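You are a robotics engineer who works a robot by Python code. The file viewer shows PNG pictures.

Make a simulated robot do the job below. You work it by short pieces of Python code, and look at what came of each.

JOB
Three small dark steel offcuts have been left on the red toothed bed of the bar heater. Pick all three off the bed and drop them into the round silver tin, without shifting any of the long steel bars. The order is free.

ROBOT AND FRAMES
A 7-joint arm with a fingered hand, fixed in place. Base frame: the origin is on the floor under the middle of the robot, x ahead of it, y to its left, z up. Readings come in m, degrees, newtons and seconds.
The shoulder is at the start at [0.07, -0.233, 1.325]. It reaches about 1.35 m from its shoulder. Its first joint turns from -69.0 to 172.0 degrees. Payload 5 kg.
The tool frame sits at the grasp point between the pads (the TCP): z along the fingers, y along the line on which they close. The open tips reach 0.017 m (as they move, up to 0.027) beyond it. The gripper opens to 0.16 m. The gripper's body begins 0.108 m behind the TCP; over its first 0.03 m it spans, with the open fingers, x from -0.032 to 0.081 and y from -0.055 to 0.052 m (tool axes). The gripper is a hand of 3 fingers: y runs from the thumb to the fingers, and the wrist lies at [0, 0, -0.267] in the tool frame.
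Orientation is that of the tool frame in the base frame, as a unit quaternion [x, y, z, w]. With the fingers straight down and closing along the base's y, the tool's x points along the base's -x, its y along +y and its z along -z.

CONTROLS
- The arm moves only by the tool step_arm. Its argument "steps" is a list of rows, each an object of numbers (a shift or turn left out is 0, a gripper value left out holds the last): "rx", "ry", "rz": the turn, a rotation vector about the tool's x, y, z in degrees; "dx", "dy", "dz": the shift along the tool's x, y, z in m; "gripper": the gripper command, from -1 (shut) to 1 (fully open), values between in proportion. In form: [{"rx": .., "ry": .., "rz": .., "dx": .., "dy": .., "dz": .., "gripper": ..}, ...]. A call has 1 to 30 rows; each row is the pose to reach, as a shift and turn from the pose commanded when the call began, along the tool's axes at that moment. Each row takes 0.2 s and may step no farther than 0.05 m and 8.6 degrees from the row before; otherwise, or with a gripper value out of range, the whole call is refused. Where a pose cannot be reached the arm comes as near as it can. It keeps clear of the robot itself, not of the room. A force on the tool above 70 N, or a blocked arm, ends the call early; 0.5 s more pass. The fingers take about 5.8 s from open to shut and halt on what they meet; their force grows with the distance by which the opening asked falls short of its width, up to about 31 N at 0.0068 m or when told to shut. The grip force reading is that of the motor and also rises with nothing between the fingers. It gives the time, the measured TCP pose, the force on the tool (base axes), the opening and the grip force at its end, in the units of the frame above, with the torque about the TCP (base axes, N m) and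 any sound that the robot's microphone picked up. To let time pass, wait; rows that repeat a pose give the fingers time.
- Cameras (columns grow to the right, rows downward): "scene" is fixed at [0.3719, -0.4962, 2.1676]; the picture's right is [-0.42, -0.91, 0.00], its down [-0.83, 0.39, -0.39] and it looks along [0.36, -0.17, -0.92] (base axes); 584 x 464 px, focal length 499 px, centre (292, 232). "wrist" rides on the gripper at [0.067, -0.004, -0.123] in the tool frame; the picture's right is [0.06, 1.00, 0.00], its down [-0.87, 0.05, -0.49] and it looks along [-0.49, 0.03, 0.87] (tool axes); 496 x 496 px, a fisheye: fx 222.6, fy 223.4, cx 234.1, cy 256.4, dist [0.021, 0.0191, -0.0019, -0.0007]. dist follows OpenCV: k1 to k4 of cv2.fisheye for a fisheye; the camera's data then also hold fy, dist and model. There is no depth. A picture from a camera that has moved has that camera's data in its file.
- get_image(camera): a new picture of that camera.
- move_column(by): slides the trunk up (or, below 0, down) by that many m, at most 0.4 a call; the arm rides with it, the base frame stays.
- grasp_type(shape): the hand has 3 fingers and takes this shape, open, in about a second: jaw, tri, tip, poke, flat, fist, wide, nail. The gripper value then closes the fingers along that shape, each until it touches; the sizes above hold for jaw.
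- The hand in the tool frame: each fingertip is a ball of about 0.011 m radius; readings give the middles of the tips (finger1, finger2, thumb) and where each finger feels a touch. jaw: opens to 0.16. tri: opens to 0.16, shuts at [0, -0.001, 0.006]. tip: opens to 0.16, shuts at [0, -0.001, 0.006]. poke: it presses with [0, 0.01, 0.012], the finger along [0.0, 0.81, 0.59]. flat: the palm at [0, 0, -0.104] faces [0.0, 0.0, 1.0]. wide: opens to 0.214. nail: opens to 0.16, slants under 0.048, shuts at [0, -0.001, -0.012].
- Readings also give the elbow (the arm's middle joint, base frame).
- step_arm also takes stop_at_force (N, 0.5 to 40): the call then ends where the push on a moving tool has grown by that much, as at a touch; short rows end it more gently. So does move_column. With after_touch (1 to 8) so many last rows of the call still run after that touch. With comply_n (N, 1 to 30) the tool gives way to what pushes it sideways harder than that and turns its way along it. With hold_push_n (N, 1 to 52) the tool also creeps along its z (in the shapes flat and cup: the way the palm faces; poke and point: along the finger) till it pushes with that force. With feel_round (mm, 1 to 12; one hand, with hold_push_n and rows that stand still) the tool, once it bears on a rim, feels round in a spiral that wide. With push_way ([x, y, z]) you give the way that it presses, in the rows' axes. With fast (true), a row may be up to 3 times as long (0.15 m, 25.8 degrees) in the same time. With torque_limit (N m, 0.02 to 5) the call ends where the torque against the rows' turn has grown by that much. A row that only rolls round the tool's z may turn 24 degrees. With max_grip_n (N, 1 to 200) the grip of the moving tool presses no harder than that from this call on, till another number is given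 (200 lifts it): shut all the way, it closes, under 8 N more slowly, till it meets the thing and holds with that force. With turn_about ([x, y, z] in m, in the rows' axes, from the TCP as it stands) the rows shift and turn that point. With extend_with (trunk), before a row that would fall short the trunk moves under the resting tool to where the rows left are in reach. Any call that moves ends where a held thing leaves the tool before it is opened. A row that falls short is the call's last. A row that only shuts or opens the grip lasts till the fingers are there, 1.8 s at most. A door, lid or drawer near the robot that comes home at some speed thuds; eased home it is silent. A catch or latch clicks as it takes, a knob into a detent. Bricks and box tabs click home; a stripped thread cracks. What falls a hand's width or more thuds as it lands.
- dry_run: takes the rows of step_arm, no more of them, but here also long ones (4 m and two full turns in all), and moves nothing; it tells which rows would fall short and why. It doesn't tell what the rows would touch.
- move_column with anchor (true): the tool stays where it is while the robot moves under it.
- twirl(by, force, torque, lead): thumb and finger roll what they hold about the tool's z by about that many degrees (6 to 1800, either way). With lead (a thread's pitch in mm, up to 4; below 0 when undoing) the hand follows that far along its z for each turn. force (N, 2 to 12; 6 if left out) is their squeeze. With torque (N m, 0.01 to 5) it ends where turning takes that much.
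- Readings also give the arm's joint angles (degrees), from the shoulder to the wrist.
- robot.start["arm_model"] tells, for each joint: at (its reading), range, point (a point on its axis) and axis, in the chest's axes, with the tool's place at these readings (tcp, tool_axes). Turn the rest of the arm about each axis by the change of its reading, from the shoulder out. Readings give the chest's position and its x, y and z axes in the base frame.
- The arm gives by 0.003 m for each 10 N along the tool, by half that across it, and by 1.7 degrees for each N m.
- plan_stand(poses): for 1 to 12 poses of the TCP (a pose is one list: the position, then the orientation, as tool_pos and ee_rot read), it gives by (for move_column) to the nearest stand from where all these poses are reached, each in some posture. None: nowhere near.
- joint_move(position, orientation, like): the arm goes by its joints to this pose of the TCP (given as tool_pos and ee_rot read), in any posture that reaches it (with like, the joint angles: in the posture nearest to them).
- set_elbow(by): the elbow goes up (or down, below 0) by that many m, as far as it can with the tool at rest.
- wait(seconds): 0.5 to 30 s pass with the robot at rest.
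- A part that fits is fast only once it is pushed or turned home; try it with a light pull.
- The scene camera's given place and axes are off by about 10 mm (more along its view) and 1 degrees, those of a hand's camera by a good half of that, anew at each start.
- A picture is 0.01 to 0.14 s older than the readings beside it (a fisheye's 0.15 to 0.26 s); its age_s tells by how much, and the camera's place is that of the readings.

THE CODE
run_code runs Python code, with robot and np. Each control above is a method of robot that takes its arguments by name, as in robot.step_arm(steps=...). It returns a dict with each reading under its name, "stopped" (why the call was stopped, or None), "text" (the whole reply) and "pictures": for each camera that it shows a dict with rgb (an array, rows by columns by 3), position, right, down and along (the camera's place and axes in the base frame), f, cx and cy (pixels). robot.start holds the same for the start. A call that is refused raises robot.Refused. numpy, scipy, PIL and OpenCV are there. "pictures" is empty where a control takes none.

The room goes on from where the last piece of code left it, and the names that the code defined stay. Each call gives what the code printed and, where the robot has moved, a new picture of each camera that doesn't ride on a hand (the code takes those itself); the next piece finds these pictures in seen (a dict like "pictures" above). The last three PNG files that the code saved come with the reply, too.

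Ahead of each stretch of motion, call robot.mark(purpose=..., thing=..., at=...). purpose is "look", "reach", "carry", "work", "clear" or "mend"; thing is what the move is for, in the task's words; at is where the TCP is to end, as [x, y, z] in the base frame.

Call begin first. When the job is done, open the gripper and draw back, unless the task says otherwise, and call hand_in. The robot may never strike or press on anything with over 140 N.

Request:
begin()

```text
The code runs in /workdir/runs/start0.
time: 0.0
tool_pos: [0.4985, -0.3151, 1.4755]
ee_rot: [0.0, 1.0, 0.001, -0.001]
wrist_force: [0.1, 0.2, -0.6]
wrist_torque: [-0.01, 0.01, 0.0]
width: 0.1596
grasp_force: 0.1
shape: jaw
fingertips: [[0.0158, 0.0909, 0.0068], [-0.0148, 0.0904, 0.0065], [-0.0003, -0.0925, 0.0052]]
joint angles: [0.9, 146.9, 32.2, 117.7, -75.4, 61.9, 53.8]
elbow: [0.0941, -0.5226, 1.8075]
trunk travel left (down, up): [-0.715, 0.225]
chest position: [0.0033, -0.0059, 1.3231]
chest axes: [[1.0, 0.0, -0.002], [0.0, 1.0, 0.004], [0.002, -0.004, 1.0]]
at 0 s; pictures: scene
```

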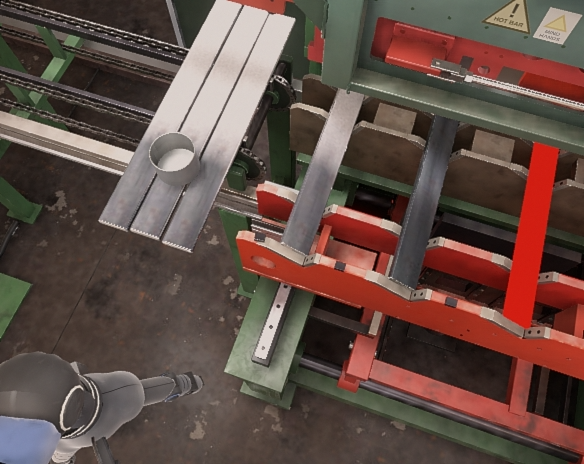

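```python
from PIL import Image
import cv2, json
print({k:v for k,v in robot.start.items() if k not in ('pictures','text')})
s=robot.start['pictures']['scene']
print({k:v for k,v in s.items() if k!='rgb'})
Image.fromarray(s['rgb']).resize((584*2,464*2),Image.LANCZOS).save('s0.png')
Image.fromarray(s['rgb'][200:370,220:584]).resize((364*4,170*4),Image.BICUBIC).save('s1.png')
r=robot.get_image(camera='wrist')
w=r['pictures']['wrist']
print({k:v for k,v in w.items() if k!='rgb'})
Image.fromarray(w['rgb']).resize((992,992),Image.LANCZOS).save('w0.png')
```

```text
{'stopped': None, 'time': 0.0, 'tool_pos': [0.4985, -0.3151, 1.4755], 'ee_rot': [0.0, 1.0, 0.001, -0.001], 'wrist_force': [0.1, 0.2, -0.6], 'wrist_torque': [-0.01, 0.01, 0.0], 'width': 0.1596, 'grasp_force': 0.1, 'shape': 'jaw', 'fingertips': [[0.0158, 0.0909, 0.0068], [-0.0148, 0.0904, 0.0065], [-0.0003, -0.0925, 0.0052]], 'joint angles': [0.9, 146.9, 32.2, 117.7, -75.4, 61.9, 53.8], 'elbow': [0.0941, -0.5226, 1.8075], 'trunk travel left (down, up)': [-0.715, 0.225], 'chest position': [0.0033, -0.0059, 1.3231], 'chest axes': [[1.0, 0.0, -0.002], [0.0, 1.0, 0.004], [0.002, -0.004, 1.0]], 'arm_model': {'at': [0.91, 146.92, 32.19, 117.67, -75.38, 61.93, 53.79], 'range': [[-66.0, 170.0], [-23.0, 147.0], [-147.0, 147.0], [2.0, 144.0], [-84.0, 84.0], [-115.0, 115.0], [-172.0, 172.0]], 'point': [[0.0674, -0.1399, 0.0012], [0.0674, -0.2279, 0.0016], [0.0649, -0.3193, 0.1431], [0.0907, -0.5156, 0.4848], [0.4238, -0.2509, 0.4669], [0.4909, -0.3003, 0.4231], [0.4911, -0.3006, 0.3681]], 'axis': [[0.0, -1.0, 0.004], [-0.9998, -0.0001, -0.0179], [-0.015, -0.5424, 0.84], [-0.541, 0.7109, 0.4494], [0.3772, -0.2726, 0.8851], [0.5909, 0.8067, -0.0034], [0.0028, -0.0062, -1.0]], 'slides': [False, False, False, False, False, False,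 False], 'tcp': [0.4917, -0.302, 0.1564], 'tool_axes': [[-1.0, 0.0002, -0.0028], [0.0002, 1.0, -0.0062], [0.0028, -0.0062, -1.0]]}}
{'position': array([ 0.3719, -0.4962,  2.1676]), 'right': array([-0.4225, -0.9064,  0.    ]), 'down': array([-0.833 ,  0.3883, -0.3942]), 'along': array([ 0.3572, -0.1665, -0.919 ]), 'f': 499.3, 'cx': 292.0, 'cy': 232.0, 'age_s': 0.111}
{'position': array([ 0.431 , -0.3174,  1.5979]), 'right': array([-0.063,  0.998,  0.001]), 'down': array([0.8689, 0.0543, 0.4919]), 'along': array([ 0.491 ,  0.0318, -0.8706]), 'f': 222.6, 'cx': 234.1, 'cy': 256.4, 'fy': 223.4, 'dist': array([ 0.021 ,  0.0191, -0.0019, -0.0007]), 'model': 'fisheye', 'age_s': 0.202}
at 0 s; pictures: s0.png, s1.png, w0.png
```

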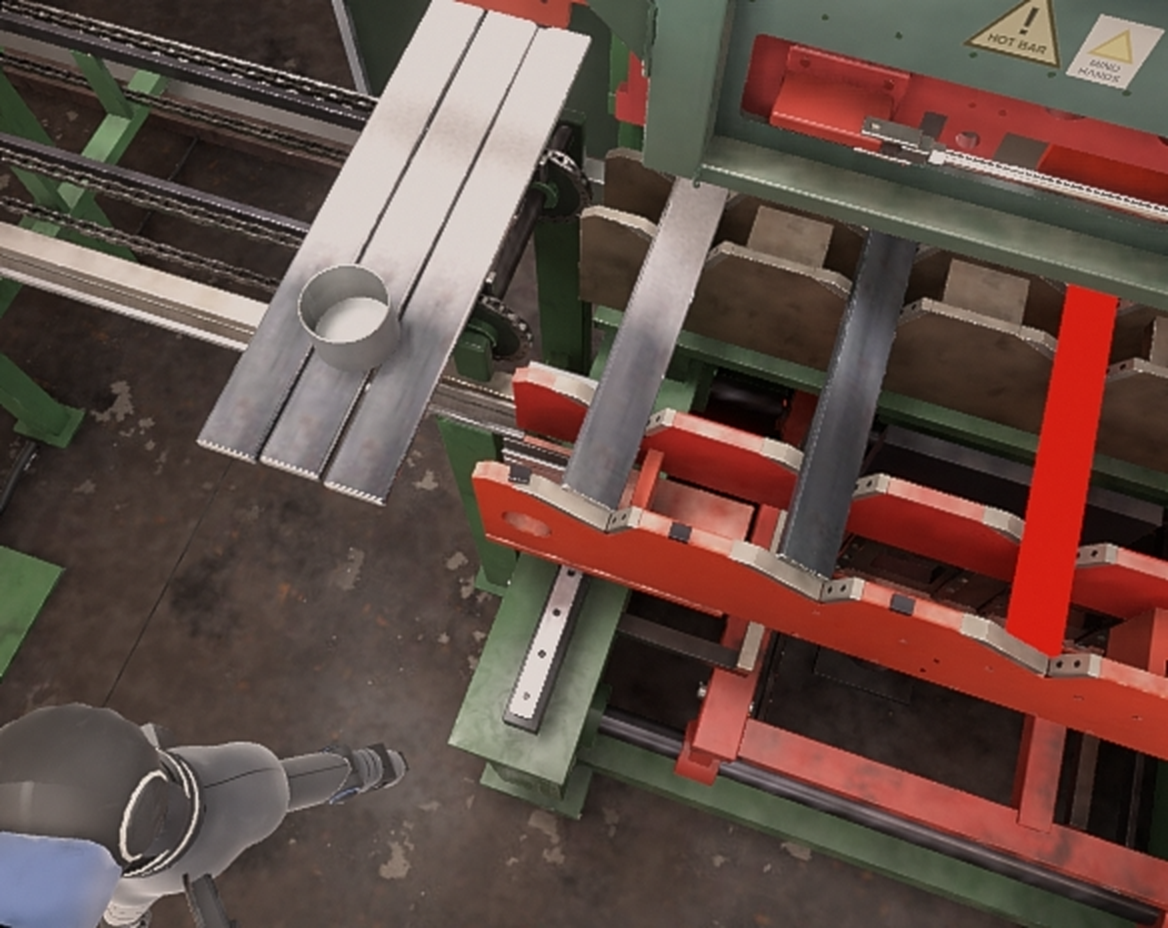

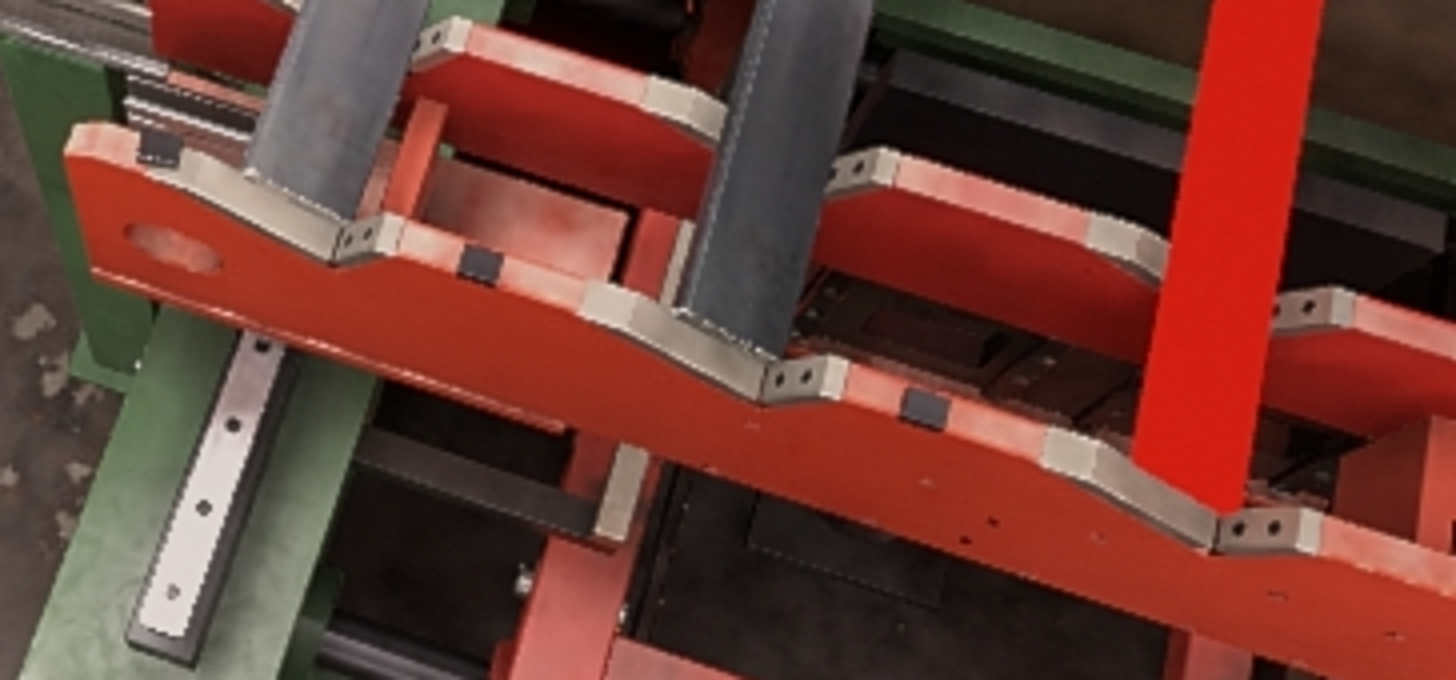

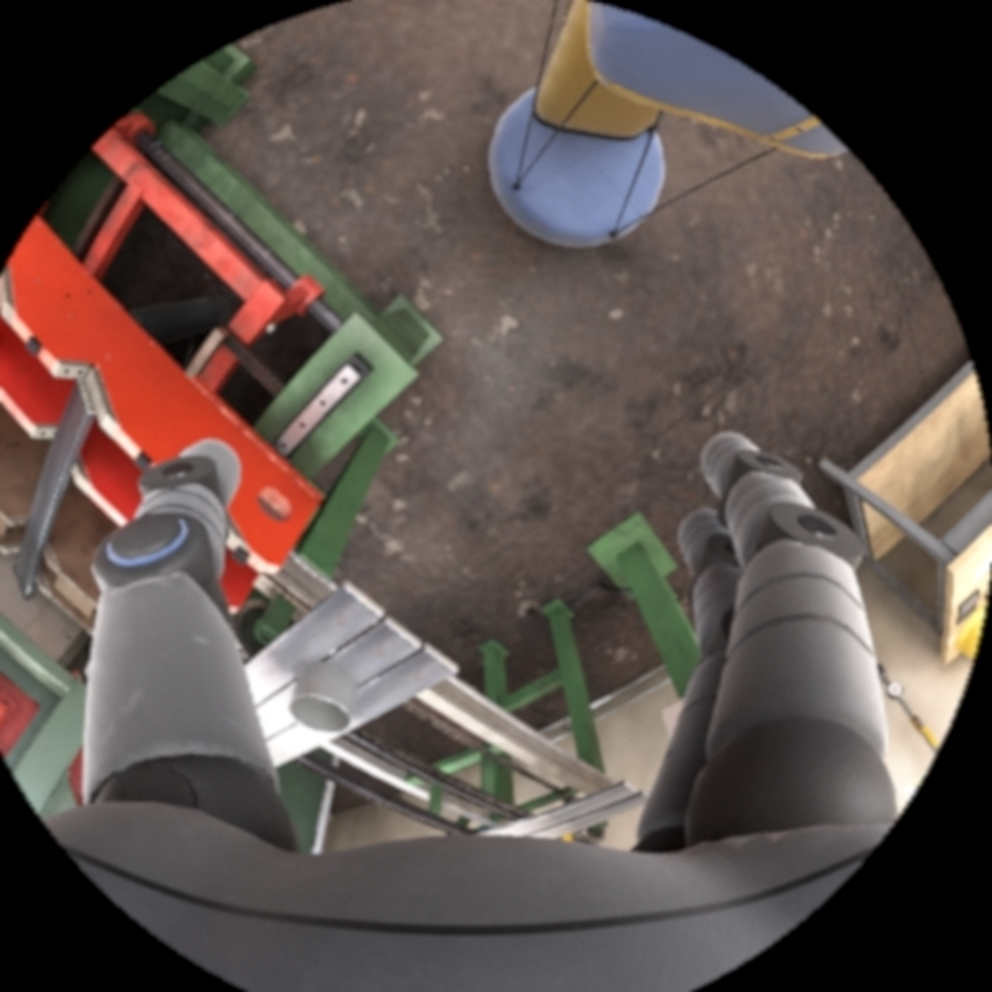

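```python
from scipy.spatial.transform import Rotation as Rot
def ray(c,u,v):
    if c.get('model')=='fisheye':
        x=(u-c['cx'])/c['f']; y=(v-c['cy'])/c['fy']
        td=np.hypot(x,y); k=c['dist']; t=td
        for _ in range(30):
            t=t-(t*(1+k[0]*t**2+k[1]*t**4+k[2]*t**6+k[3]*t**8)-td)/(1+3*k[0]*t**2+5*k[1]*t**4+7*k[2]*t**6+9*k[3]*t**8)
        d=np.array([np.sin(t)*x/max(td,1e-9),np.sin(t)*y/max(td,1e-9),np.cos(t)])
    else:
        d=np.array([(u-c['cx'])/c['f'],(v-c['cy'])/c['f'],1.])
    d=d[0]*np.array(c['right'])+d[1]*np.array(c['down'])+d[2]*np.array(c['along'])
    return np.array(c['position']),d/np.linalg.norm(d)
def proj(c,P):
    d=np.array(P)-np.array(c['position'])
    x,y,z=d@np.array(c['right']),d@np.array(c['down']),d@np.array(c['along'])
    if c.get('model')=='fisheye':
        r=np.hypot(x,y); t=np.arctan2(r,z); k=c['dist']
        td=t*(1+k[0]*t**2+k[1]*t**4+k[2]*t**6+k[3]*t**8)
        return np.array([c['cx']+c['f']*td*x/r,c['cy']+c['fy']*td*y/r])
    return np.array([c['cx']+c['f']*x/z,c['cy']+c['f']*y/z])
def tri(obs):
    A=np.zeros((3,3));b=np.zeros(3);rs=[ray(c,*uv) for c,uv in obs]
    for o,d in rs:
        M=np.eye(3)-np.outer(d,d);A+=M;b+=M@o
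    P=np.linalg.solve(A,b)
    return P,[float(np.linalg.norm(np.cross(P-o,d))) for o,d in rs]
def onz(c,uv,z):
    o,d=ray(c,*uv); return o+d*(z-o[2])/d[2]
def crop(c,x0,y0,x1,y1,k,name,grid=10):
    im=Image.fromarray(c['rgb'][y0:y1,x0:x1]).resize(((x1-x0)*k,(y1-y0)*k),Image.BICUBIC)
    a=np.array(im)
    if grid:
        for x in range((x0//grid+1)*grid,x1,grid):
            X=int((x-x0+.5)*k); cv2.line(a,(X,0),(X,8),(0,255,255),1); cv2.putText(a,str(x),(X-12,20),0,0.35,(0,255,255),1)
        for y in range((y0//grid+1)*grid,y1,grid):
            Y=int((y-y0+.5)*k); cv2.line(a,(0,Y),(8,Y),(0,255,255),1); cv2.putText(a,str(y),(10,Y+4),0,0.35,(0,255,255),1)
    Image.fromarray(a).save(name)
np.set_printoptions(precision=4,suppress=True)
w0=w; s0=s
h=lambda u,v:((u+.5)/2-.5,(v+.5)/2-.5)
for n,a,b in [('A',h(519,474),h(238,549)),('B',h(680,532),h(144,461)),('C',h(902,604),h(34,344)),('tin',h(344,304),h(320,715)),('barL',h(198,442),h(457,671)),('barR',h(384,503),h(347,583)),('hole',h(526,523),h(275,503)),('rail1',h(527,695),h(344,379)),('rail2',h(542,653),h(322,401)),('greenC',h(449,742),h(417,372)),('greenC2',h(561,783),h(356,313))]:
    print(n,*tri([(s0,a),(w0,b)]))
crop(w0,0,130,180,320,6,'w1.png')
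crop(w0,110,280,240,390,8,'w2.png')
crop(s0,230,220,360,290,10,'s1.png')
```

```text
A [ 0.7892 -0.6185  1.121 ] [0.010957666626410576, 0.010957666626410272]
B [ 0.653  -0.7487  1.1213] [0.0070539294943618765, 0.007053929494361619]
C [ 0.4759 -0.9238  1.1252] [0.009963411409374488, 0.009963411409374248]
tin [ 1.0385 -0.5118  1.201 ] [0.00448365199226493, 0.004483651992264773]
barL [ 0.9881 -0.298   1.126 ] [0.0028448717587434133, 0.0028448717587435243]
barR [ 0.8336 -0.464   1.1099] [0.0031462766003788087, 0.00314627660037886]
hole [ 0.7824 -0.6127  0.9881] [0.006990715958313032, 0.006990715958312679]
rail1 [ 0.6175 -0.5305  0.8146] [0.007930407887711165, 0.007930407887711035]
rail2 [ 0.6586 -0.572   0.8213] [0.00868255430447516, 0.008682554304474947]
greenC [ 0.6219 -0.4068  0.7162] [0.008279728944229086, 0.008279728944229294]
greenC2 [ 0.5023 -0.5244  0.7499] [0.007324706378487507, 0.007324706378487454]
at 0 s; pictures: w1.png, w2.png, s1.png
```

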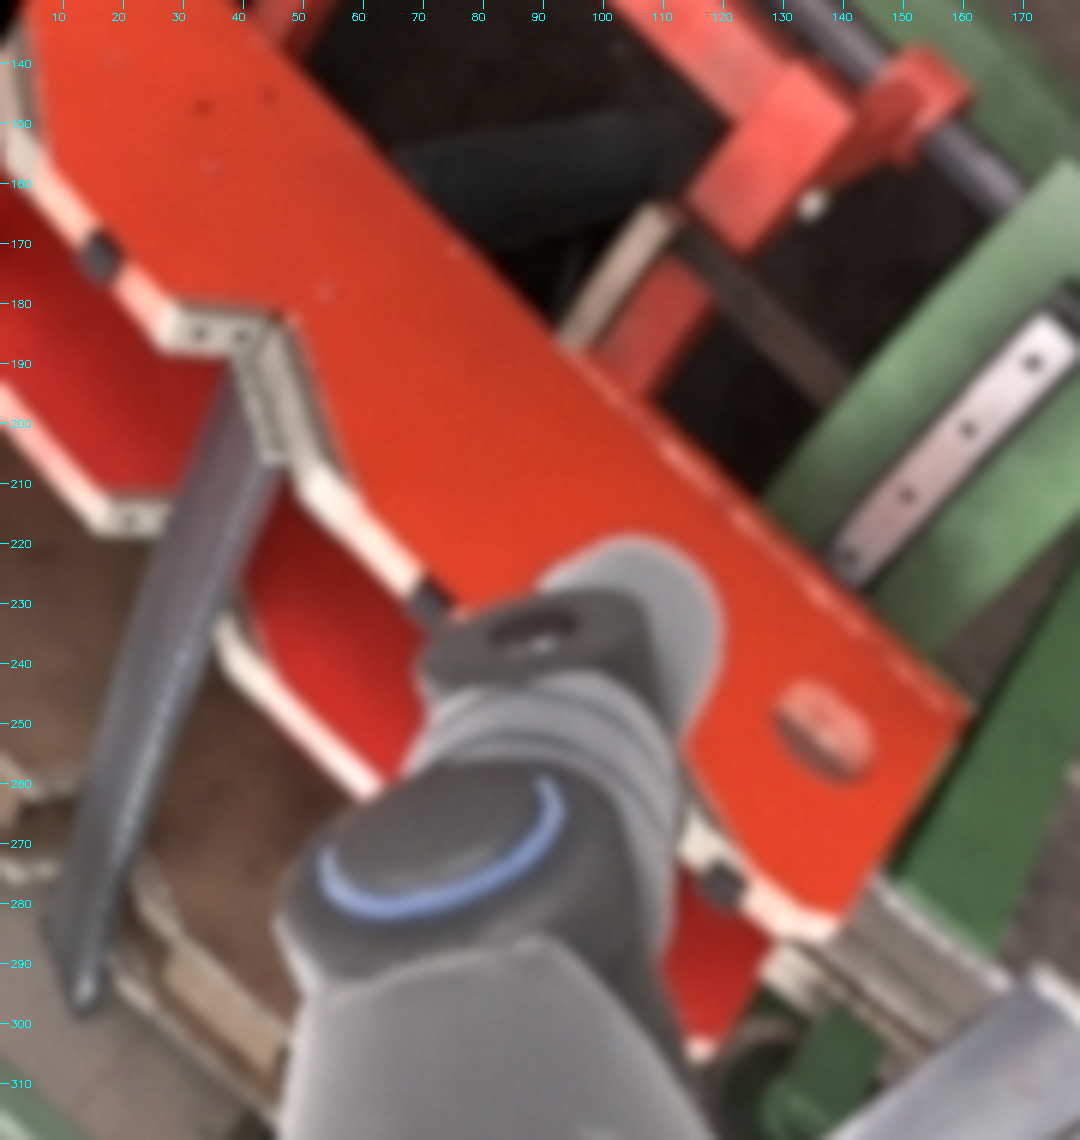

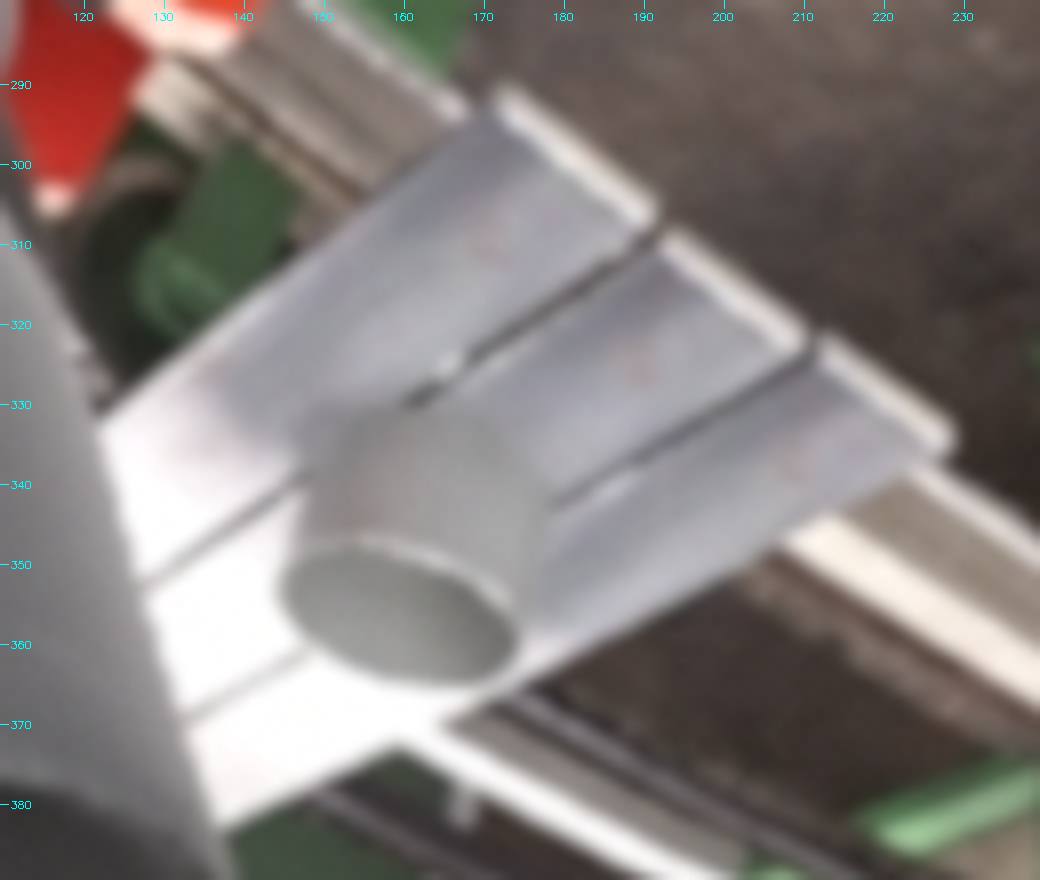

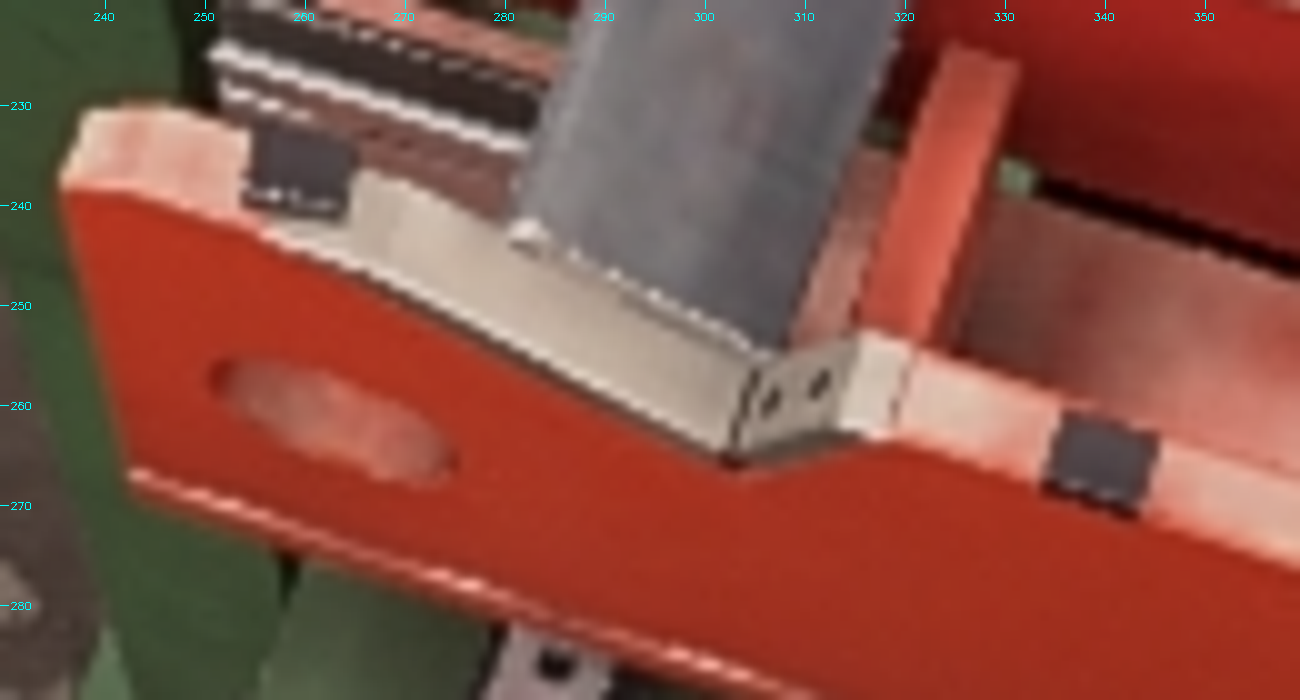

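```python
st=robot.start
def pose(r): return np.array(r['tool_pos']),Rot.from_quat(r['ee_rot'])
p0,R0=pose(st)
def overlay(c,r,name,k=2,pts=(),box=None):
    p,R=pose(r)
    x0,y0,x1,y1=box or (0,0,c['rgb'].shape[1],c['rgb'].shape[0])
    a=np.array(Image.fromarray(c['rgb'][y0:y1,x0:x1]).resize(((x1-x0)*k,(y1-y0)*k),Image.BICUBIC))
    f=lambda uv:tuple(int(round(t)) for t in ((uv-[x0,y0]+.5)*k-.5))
    for t in r.get('fingertips',[]):
        P=p+R.apply(t); d=P-c['position']; d/=np.linalg.norm(d)
        e1=np.cross(d,[1,0,0.1]);e1/=np.linalg.norm(e1);e2=np.cross(d,e1)
        for an in np.linspace(0,2*np.pi,40):
            cv2.circle(a,f(proj(c,P+0.011*(np.cos(an)*e1+np.sin(an)*e2))),1,(0,255,0),-1)
    for P in pts: cv2.circle(a,f(proj(c,P)),2,(255,255,0),-1)
    Image.fromarray(a).save(name)
overlay(w0,st,'w1.png',3,box=(40,180,460,340))
def Rdown(yaw,lean=0,az=0):
    R=Rot.from_euler('z',yaw,degrees=True)*Rot.from_quat([0,1,0,0])
    a=np.radians(az); ax=np.array([np.sin(a),-np.cos(a),0])
    return Rot.from_rotvec(ax*np.radians(lean))*R
print(Rdown(0,20,0).apply([0,0,1]))
A=np.array([0.789,-0.6185,1.121]);B=np.array([0.653,-0.749,1.121]);C=np.array([0.476,-0.924,1.123]);T=np.array([1.038,-0.512,1.20])
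for yaw in (44,-46):
    for n,P,l in (('A',A,0),('B',B,0),('C',C,0),('T',T+[0,0,0.0],0),('T',T+[0,0,0.06],0),('T15',T+[0,0,0.06],15)):
        x=robot.plan_stand(poses=[list(map(float,P))+list(map(float,Rdown(yaw,l,-16).as_quat()))])
        print(yaw,n,x['text'])
crop(s0,425,280,485,325,16,'s1.png',5)
crop(s0,135,115,215,200,10,'s2.png')
```

```text
[ 0.342   0.     -0.9397]
44 A by: 0.0
44 B by: 0.0
44 C by: 0.0
44 T by: 0.1
44 T by: 0.1
44 T15 by: 0.1
-46 A by: 0.0
-46 B by: 0.0
-46 C by: 0.0
-46 T by: 0.1
-46 T by: 0.2
-46 T15 by: 0.1
at 0 s; pictures: scene, w1.png, s1.png, s2.png
```

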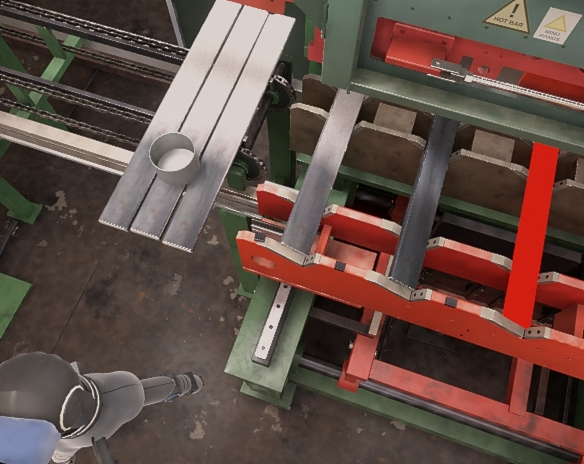

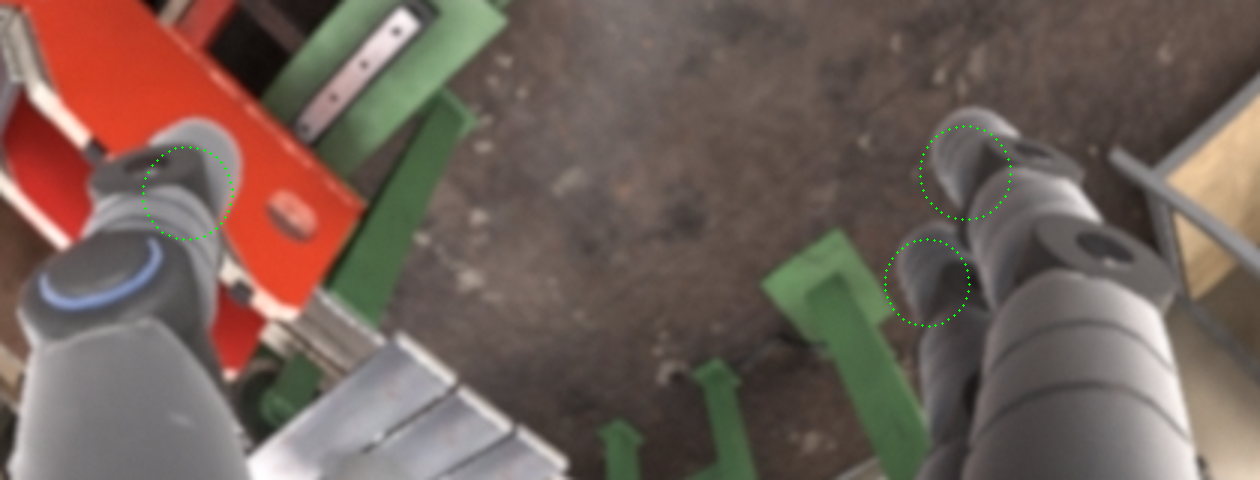

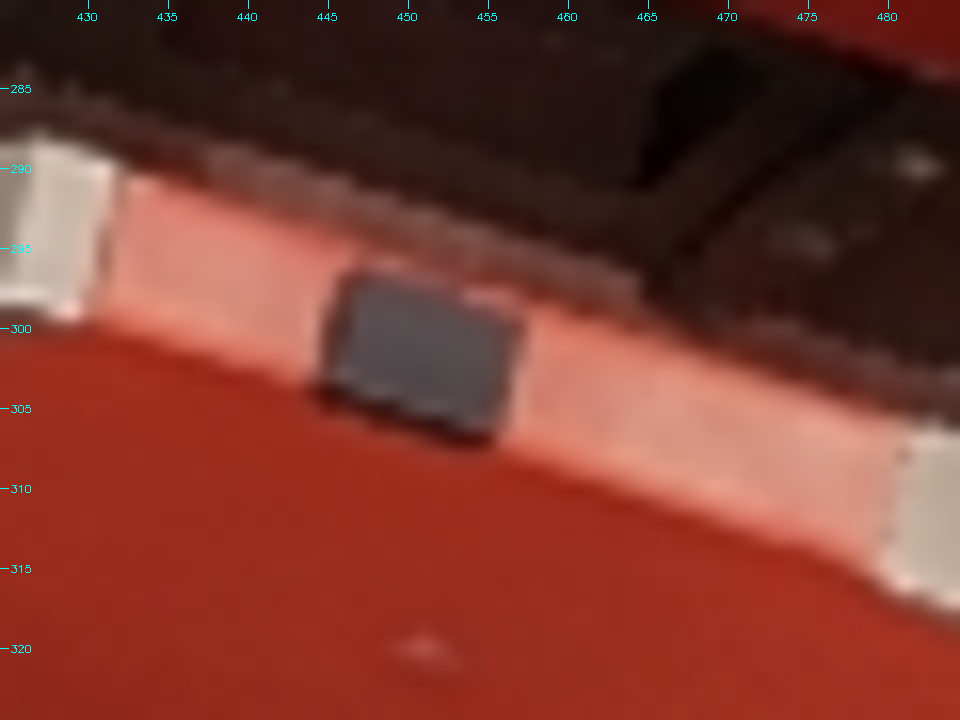

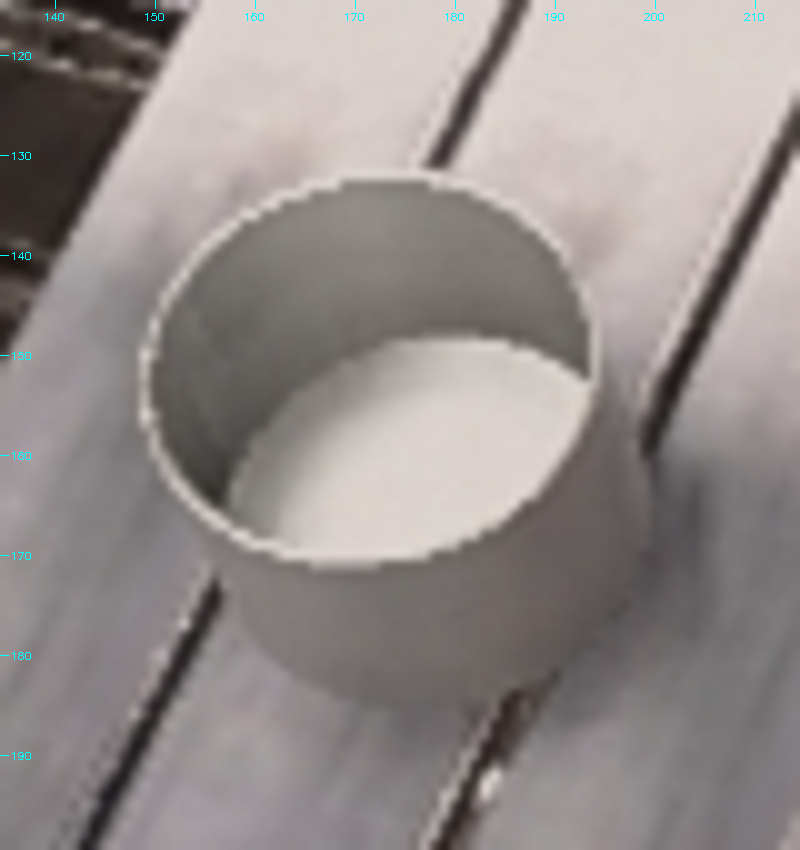

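```python
from scipy.spatial.transform import Slerp
cmd=[p0.copy(),R0]
def row(P,R,g=None,base=None):
    pb,Rb=base or cmd
    d=Rb.inv().apply(np.array(P)-pb); rv=(Rb.inv()*R).as_rotvec(degrees=True)
    o=dict(dx=float(d[0]),dy=float(d[1]),dz=float(d[2]),rx=float(rv[0]),ry=float(rv[1]),rz=float(rv[2]))
    if g is not None:o['gripper']=float(g)
    return o
up=np.array([0,0,1.])
for yawT,lean in ((44,0),(44,10),(44,20),(44,30),(0,10),(0,20),(-16,25),(20,20)):
    rows=[row(C+0.08*up,Rdown(44)),row(C,Rdown(44)),row(C+0.12*up,Rdown(44)),row(T+0.06*up,Rdown(yawT,lean,-16)),row(T,Rdown(yawT,lean,-16))]
    print(yawT,lean,robot.dry_run(steps=rows)['text'])
```

```text
44 0 would fall short: row 4, 5 (row 4: joint 2, 5 at its end (1 is at the shoulder); short by 0.163 m and 1.0 degrees; the last pose is in reach with the trunk moved by 0.1 m; with extend_with the robot looks for a place from which the rows are in reach)
fingertips at the last pose, as now bent (base frame): [[0.963, -0.455, 1.196], [0.984, -0.434, 1.196], [1.1, -0.576, 1.198]]
44 10 would fall short: row 4, 5 (row 4: joint 2, 5 at its end (1 is at the shoulder); short by 0.064 m and 2.0 degrees; another posture of the arm reaches the last pose; with extend_with the robot looks for a place from which the rows are in reach)
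fingertips at the last pose, as now bent (base frame): [[0.965, -0.456, 1.181], [0.986, -0.435, 1.183], [1.099, -0.576, 1.212]]
44 20 every row is in reach
fingertips at the last pose, as now bent (base frame): [[0.97, -0.457, 1.167], [0.991, -0.436, 1.172], [1.097, -0.575, 1.225]]
44 30 every row is in reach
fingertips at the last pose, as now bent (base frame): [[0.977, -0.459, 1.154], [0.997, -0.438, 1.161], [1.092, -0.574, 1.238]]
0 10 would fall short: row 4, 5 (row 4: joint 2, 5 at its end (1 is at the shoulder); short by 0.064 m and 4.0 degrees; another posture of the arm reaches the last pose; with extend_with the robot looks for a place from which the rows are in reach)
fingertips at the last pose, as now bent (base frame): [[1.023, -0.42, 1.189], [1.052, -0.42, 1.194], [1.036, -0.602, 1.202]]
0 20 every row is in reach
fingertips at the last pose, as now bent (base frame): [[1.026, -0.421, 1.183], [1.054, -0.42, 1.192], [1.036, -0.602, 1.207]]
-16 25 every row is in reach
fingertips at the last pose, as now bent (base frame): [[1.051, -0.42, 1.19], [1.077, -0.428, 1.203], [1.013, -0.599, 1.198]]
20 20 every row is in reach
fingertips at the last pose, as now bent (base frame): [[0.997, -0.432, 1.174], [1.024, -0.421, 1.182], [1.066, -0.596, 1.217]]
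at 0 s; pictures: scene
```

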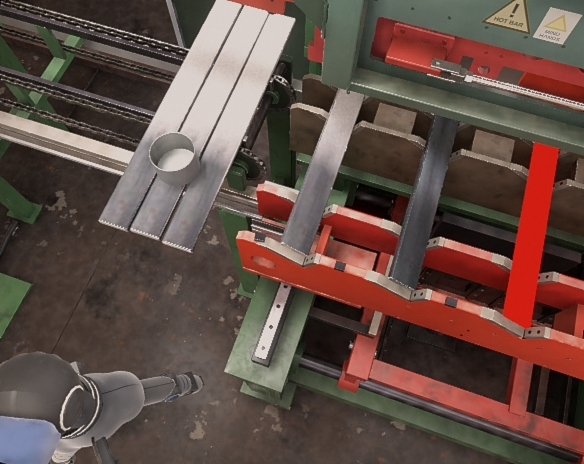

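```python
from math import comb
def bez(ctrl,n=400):
    t=np.linspace(0,1,n)[:,None];m=len(ctrl)-1
    return sum(comb(m,i)*t**i*(1-t)**(m-i)*np.array(c) for i,c in enumerate(ctrl))
def path_rows(ctrl,R1,g=None,vmax=0.04,nmin=2,rot_span=(0,1)):
    pts=bez([cmd[0]]+list(ctrl)); sl=np.r_[0,np.cumsum(np.linalg.norm(np.diff(pts,axis=0),axis=1))]
    L=sl[-1]; sp=Slerp([0,1],Rot.concatenate([cmd[1],R1]))
    for n in range(nmin,31):
        k=np.arange(n)+.5; ramp=min(3.5,n/2)
        v=np.minimum(1,np.minimum(k,n-k)/ramp); u=np.cumsum(v)/v.sum()
        ur=np.clip((u-rot_span[0])/(rot_span[1]-rot_span[0]),0,1)
        if L*v.max()/v.sum()<=vmax and np.degrees((cmd[1].inv()*R1).magnitude())*np.diff(np.r_[0,ur]).max()<7: break
    return [row([np.interp(a*L,sl,pts[:,j]) for j in range(3)],sp(min(b,1)),g) for a,b in zip(u,ur)]
def go(ctrl,R1,g=None,vmax=0.04,nmin=2,rot_span=(0,1),**kw):
    rows=path_rows(ctrl,R1,g,vmax,nmin,rot_span)
    r=robot.step_arm(steps=rows,**kw)
    if r['stopped']: cmd[0],cmd[1]=pose(r)
    else: cmd[0],cmd[1]=np.array(ctrl[-1],float),R1
    print(len(rows),'rows; stopped:',r['stopped'],'| aim',cmd[0]); print(r['text'])
    return r
gv=lambda wd:-1+2*wd/0.16
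views=[(w0,st)]
def snap(name='w0.png'):
    r=robot.get_image(camera='wrist'); c=r['pictures']['wrist']
    views.append((c,r if 'tool_pos' in r else last))
    Image.fromarray(c['rgb']).resize((992,992),Image.BICUBIC).save(name)
    return c
W1=C+np.array([0.0,0.10,0.13])
robot.mark(purpose='reach',thing='steel offcut (right one)',at=[float(x) for x in C])
r=robot.grasp_type(shape='tip'); print(r['text'])
last=go([np.array([0.49,-0.65,1.42]),W1],Rdown(44),gv(0.04),vmax=0.032)
import time; time.sleep(0.3)
w1=snap()
```

```text
time: 0.9
tool_pos: [0.4986, -0.3149, 1.4752]
ee_rot: [0.0, 1.0, 0.002, -0.001]
wrist_force: [0.9, -0.2, 0.0]
wrist_torque: [0.01, 0.01, 0.04]
width: 0.1596
grasp_force: 0.0
shape: tip
fingertips: [[0.0158, 0.0909, 0.0068], [-0.0148, 0.0904, 0.0065], [-0.0003, -0.0925, 0.0052]]
joint angles: [0.9, 146.9, 32.2, 117.7, -75.4, 62.0, 53.8]
elbow: [0.0952, -0.522, 1.8078]
trunk travel left (down, up): [-0.715, 0.225]
chest position: [0.0033, -0.006, 1.3231]
chest axes: [[1.0, 0.0, -0.002], [0.0, 1.0, 0.004], [0.002, -0.004, 1.0]]
22 rows; stopped: None | aim [ 0.476 -0.824  1.253]
time: 6.3
tool_pos: [0.4752, -0.8208, 1.2557]
ee_rot: [-0.375, 0.927, 0.001, 0.0]
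wrist_force: [-0.1, 0.3, -0.4]
wrist_torque: [-0.03, -0.02, -0.02]
width: 0.0401
grasp_force: 0.0
shape: tip
fingertips: [[0.0148, 0.0298, 0.0056], [-0.0154, 0.03, 0.0058], [0.0005, -0.0317, 0.0048]]
joint angles: [6.4, 132.6, -23.1, 98.3, -68.7, 39.4, -39.3]
elbow: [0.0618, -0.6568, 1.696]
joints allow a turn about the tool's z of: [210.0, -140.0]
trunk travel left (down, up): [-0.715, 0.225]
chest position: [0.0023, -0.0082, 1.325]
chest axes: [[1.0, 0.0, -0.0018], [0.0, 1.0, 0.0061], [0.0018, -0.0061, 1.0]]
at 6 s; pictures: scene, w0.png
```

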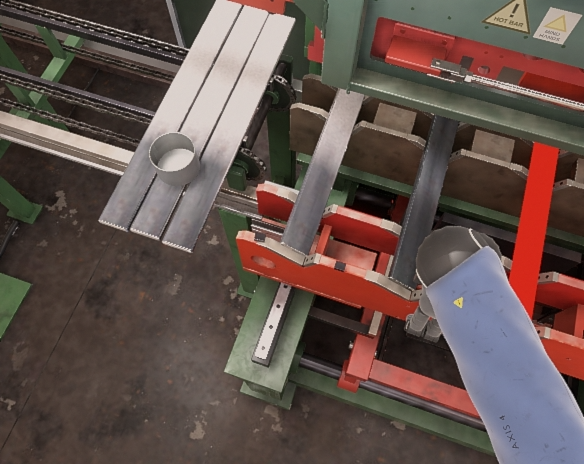

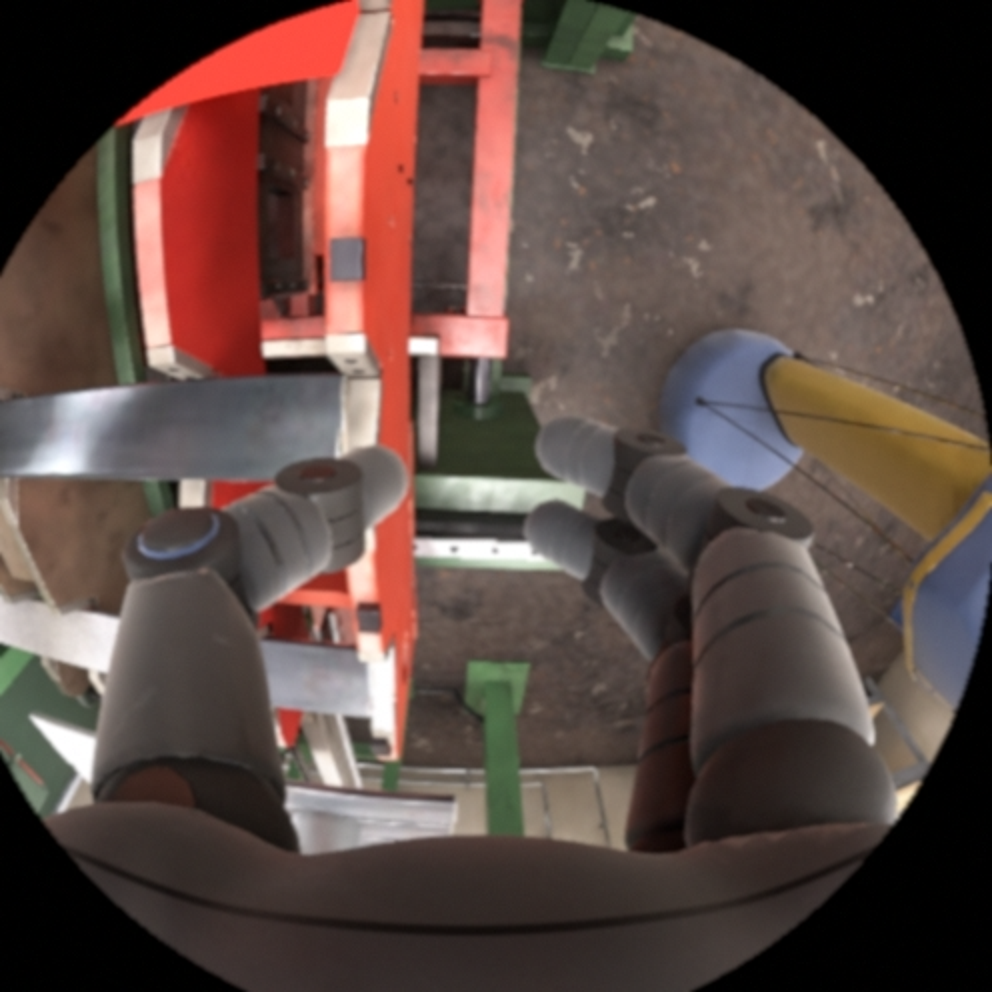

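```python
c,r=views[-1]
print(r['text']); print({k:v for k,v in c.items() if k!='rgb'})
overlay(w1,r if 'fingertips' in r else last,'w1.png',7,box=(150,190,330,300))
crop(w1,150,105,200,155,20,'w2.png',5)
crop(w1,120,30,240,200,7,'w3.png',10)
```

```text
time: 6.3
tool_pos: [0.4752, -0.8208, 1.2557]
ee_rot: [-0.375, 0.927, 0.001, 0.0]
wrist_force: [-0.1, 0.3, -0.4]
wrist_torque: [-0.03, -0.02, -0.02]
width: 0.0401
grasp_force: 0.0
shape: tip
fingertips: [[0.0148, 0.0298, 0.0056], [-0.0154, 0.03, 0.0058], [0.0005, -0.0317, 0.0048]]
joint angles: [6.4, 132.6, -23.1, 98.3, -68.7, 39.4, -39.3]
elbow: [0.0618, -0.6568, 1.696]
joints allow a turn about the tool's z of: [210.0, -140.0]
trunk travel left (down, up): [-0.715, 0.225]
chest position: [0.0023, -0.0082, 1.325]
chest axes: [[1.0, 0.0, -0.0018], [0.0, 1.0, 0.0061], [0.0018, -0.0061, 1.0]]
{'position': array([ 0.429 , -0.8693,  1.3786]), 'right': array([-0.7383,  0.6745,  0.0007]), 'down': array([0.5878, 0.6429, 0.4912]), 'along': array([ 0.3308,  0.363 , -0.8711]), 'f': 222.6, 'cx': 234.1, 'cy': 256.4, 'fy': 223.4, 'dist': array([ 0.021 ,  0.0191, -0.0019, -0.0007]), 'model': 'fisheye', 'age_s': 0.209}
at 6 s; pictures: w1.png, w2.png, w3.png
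```

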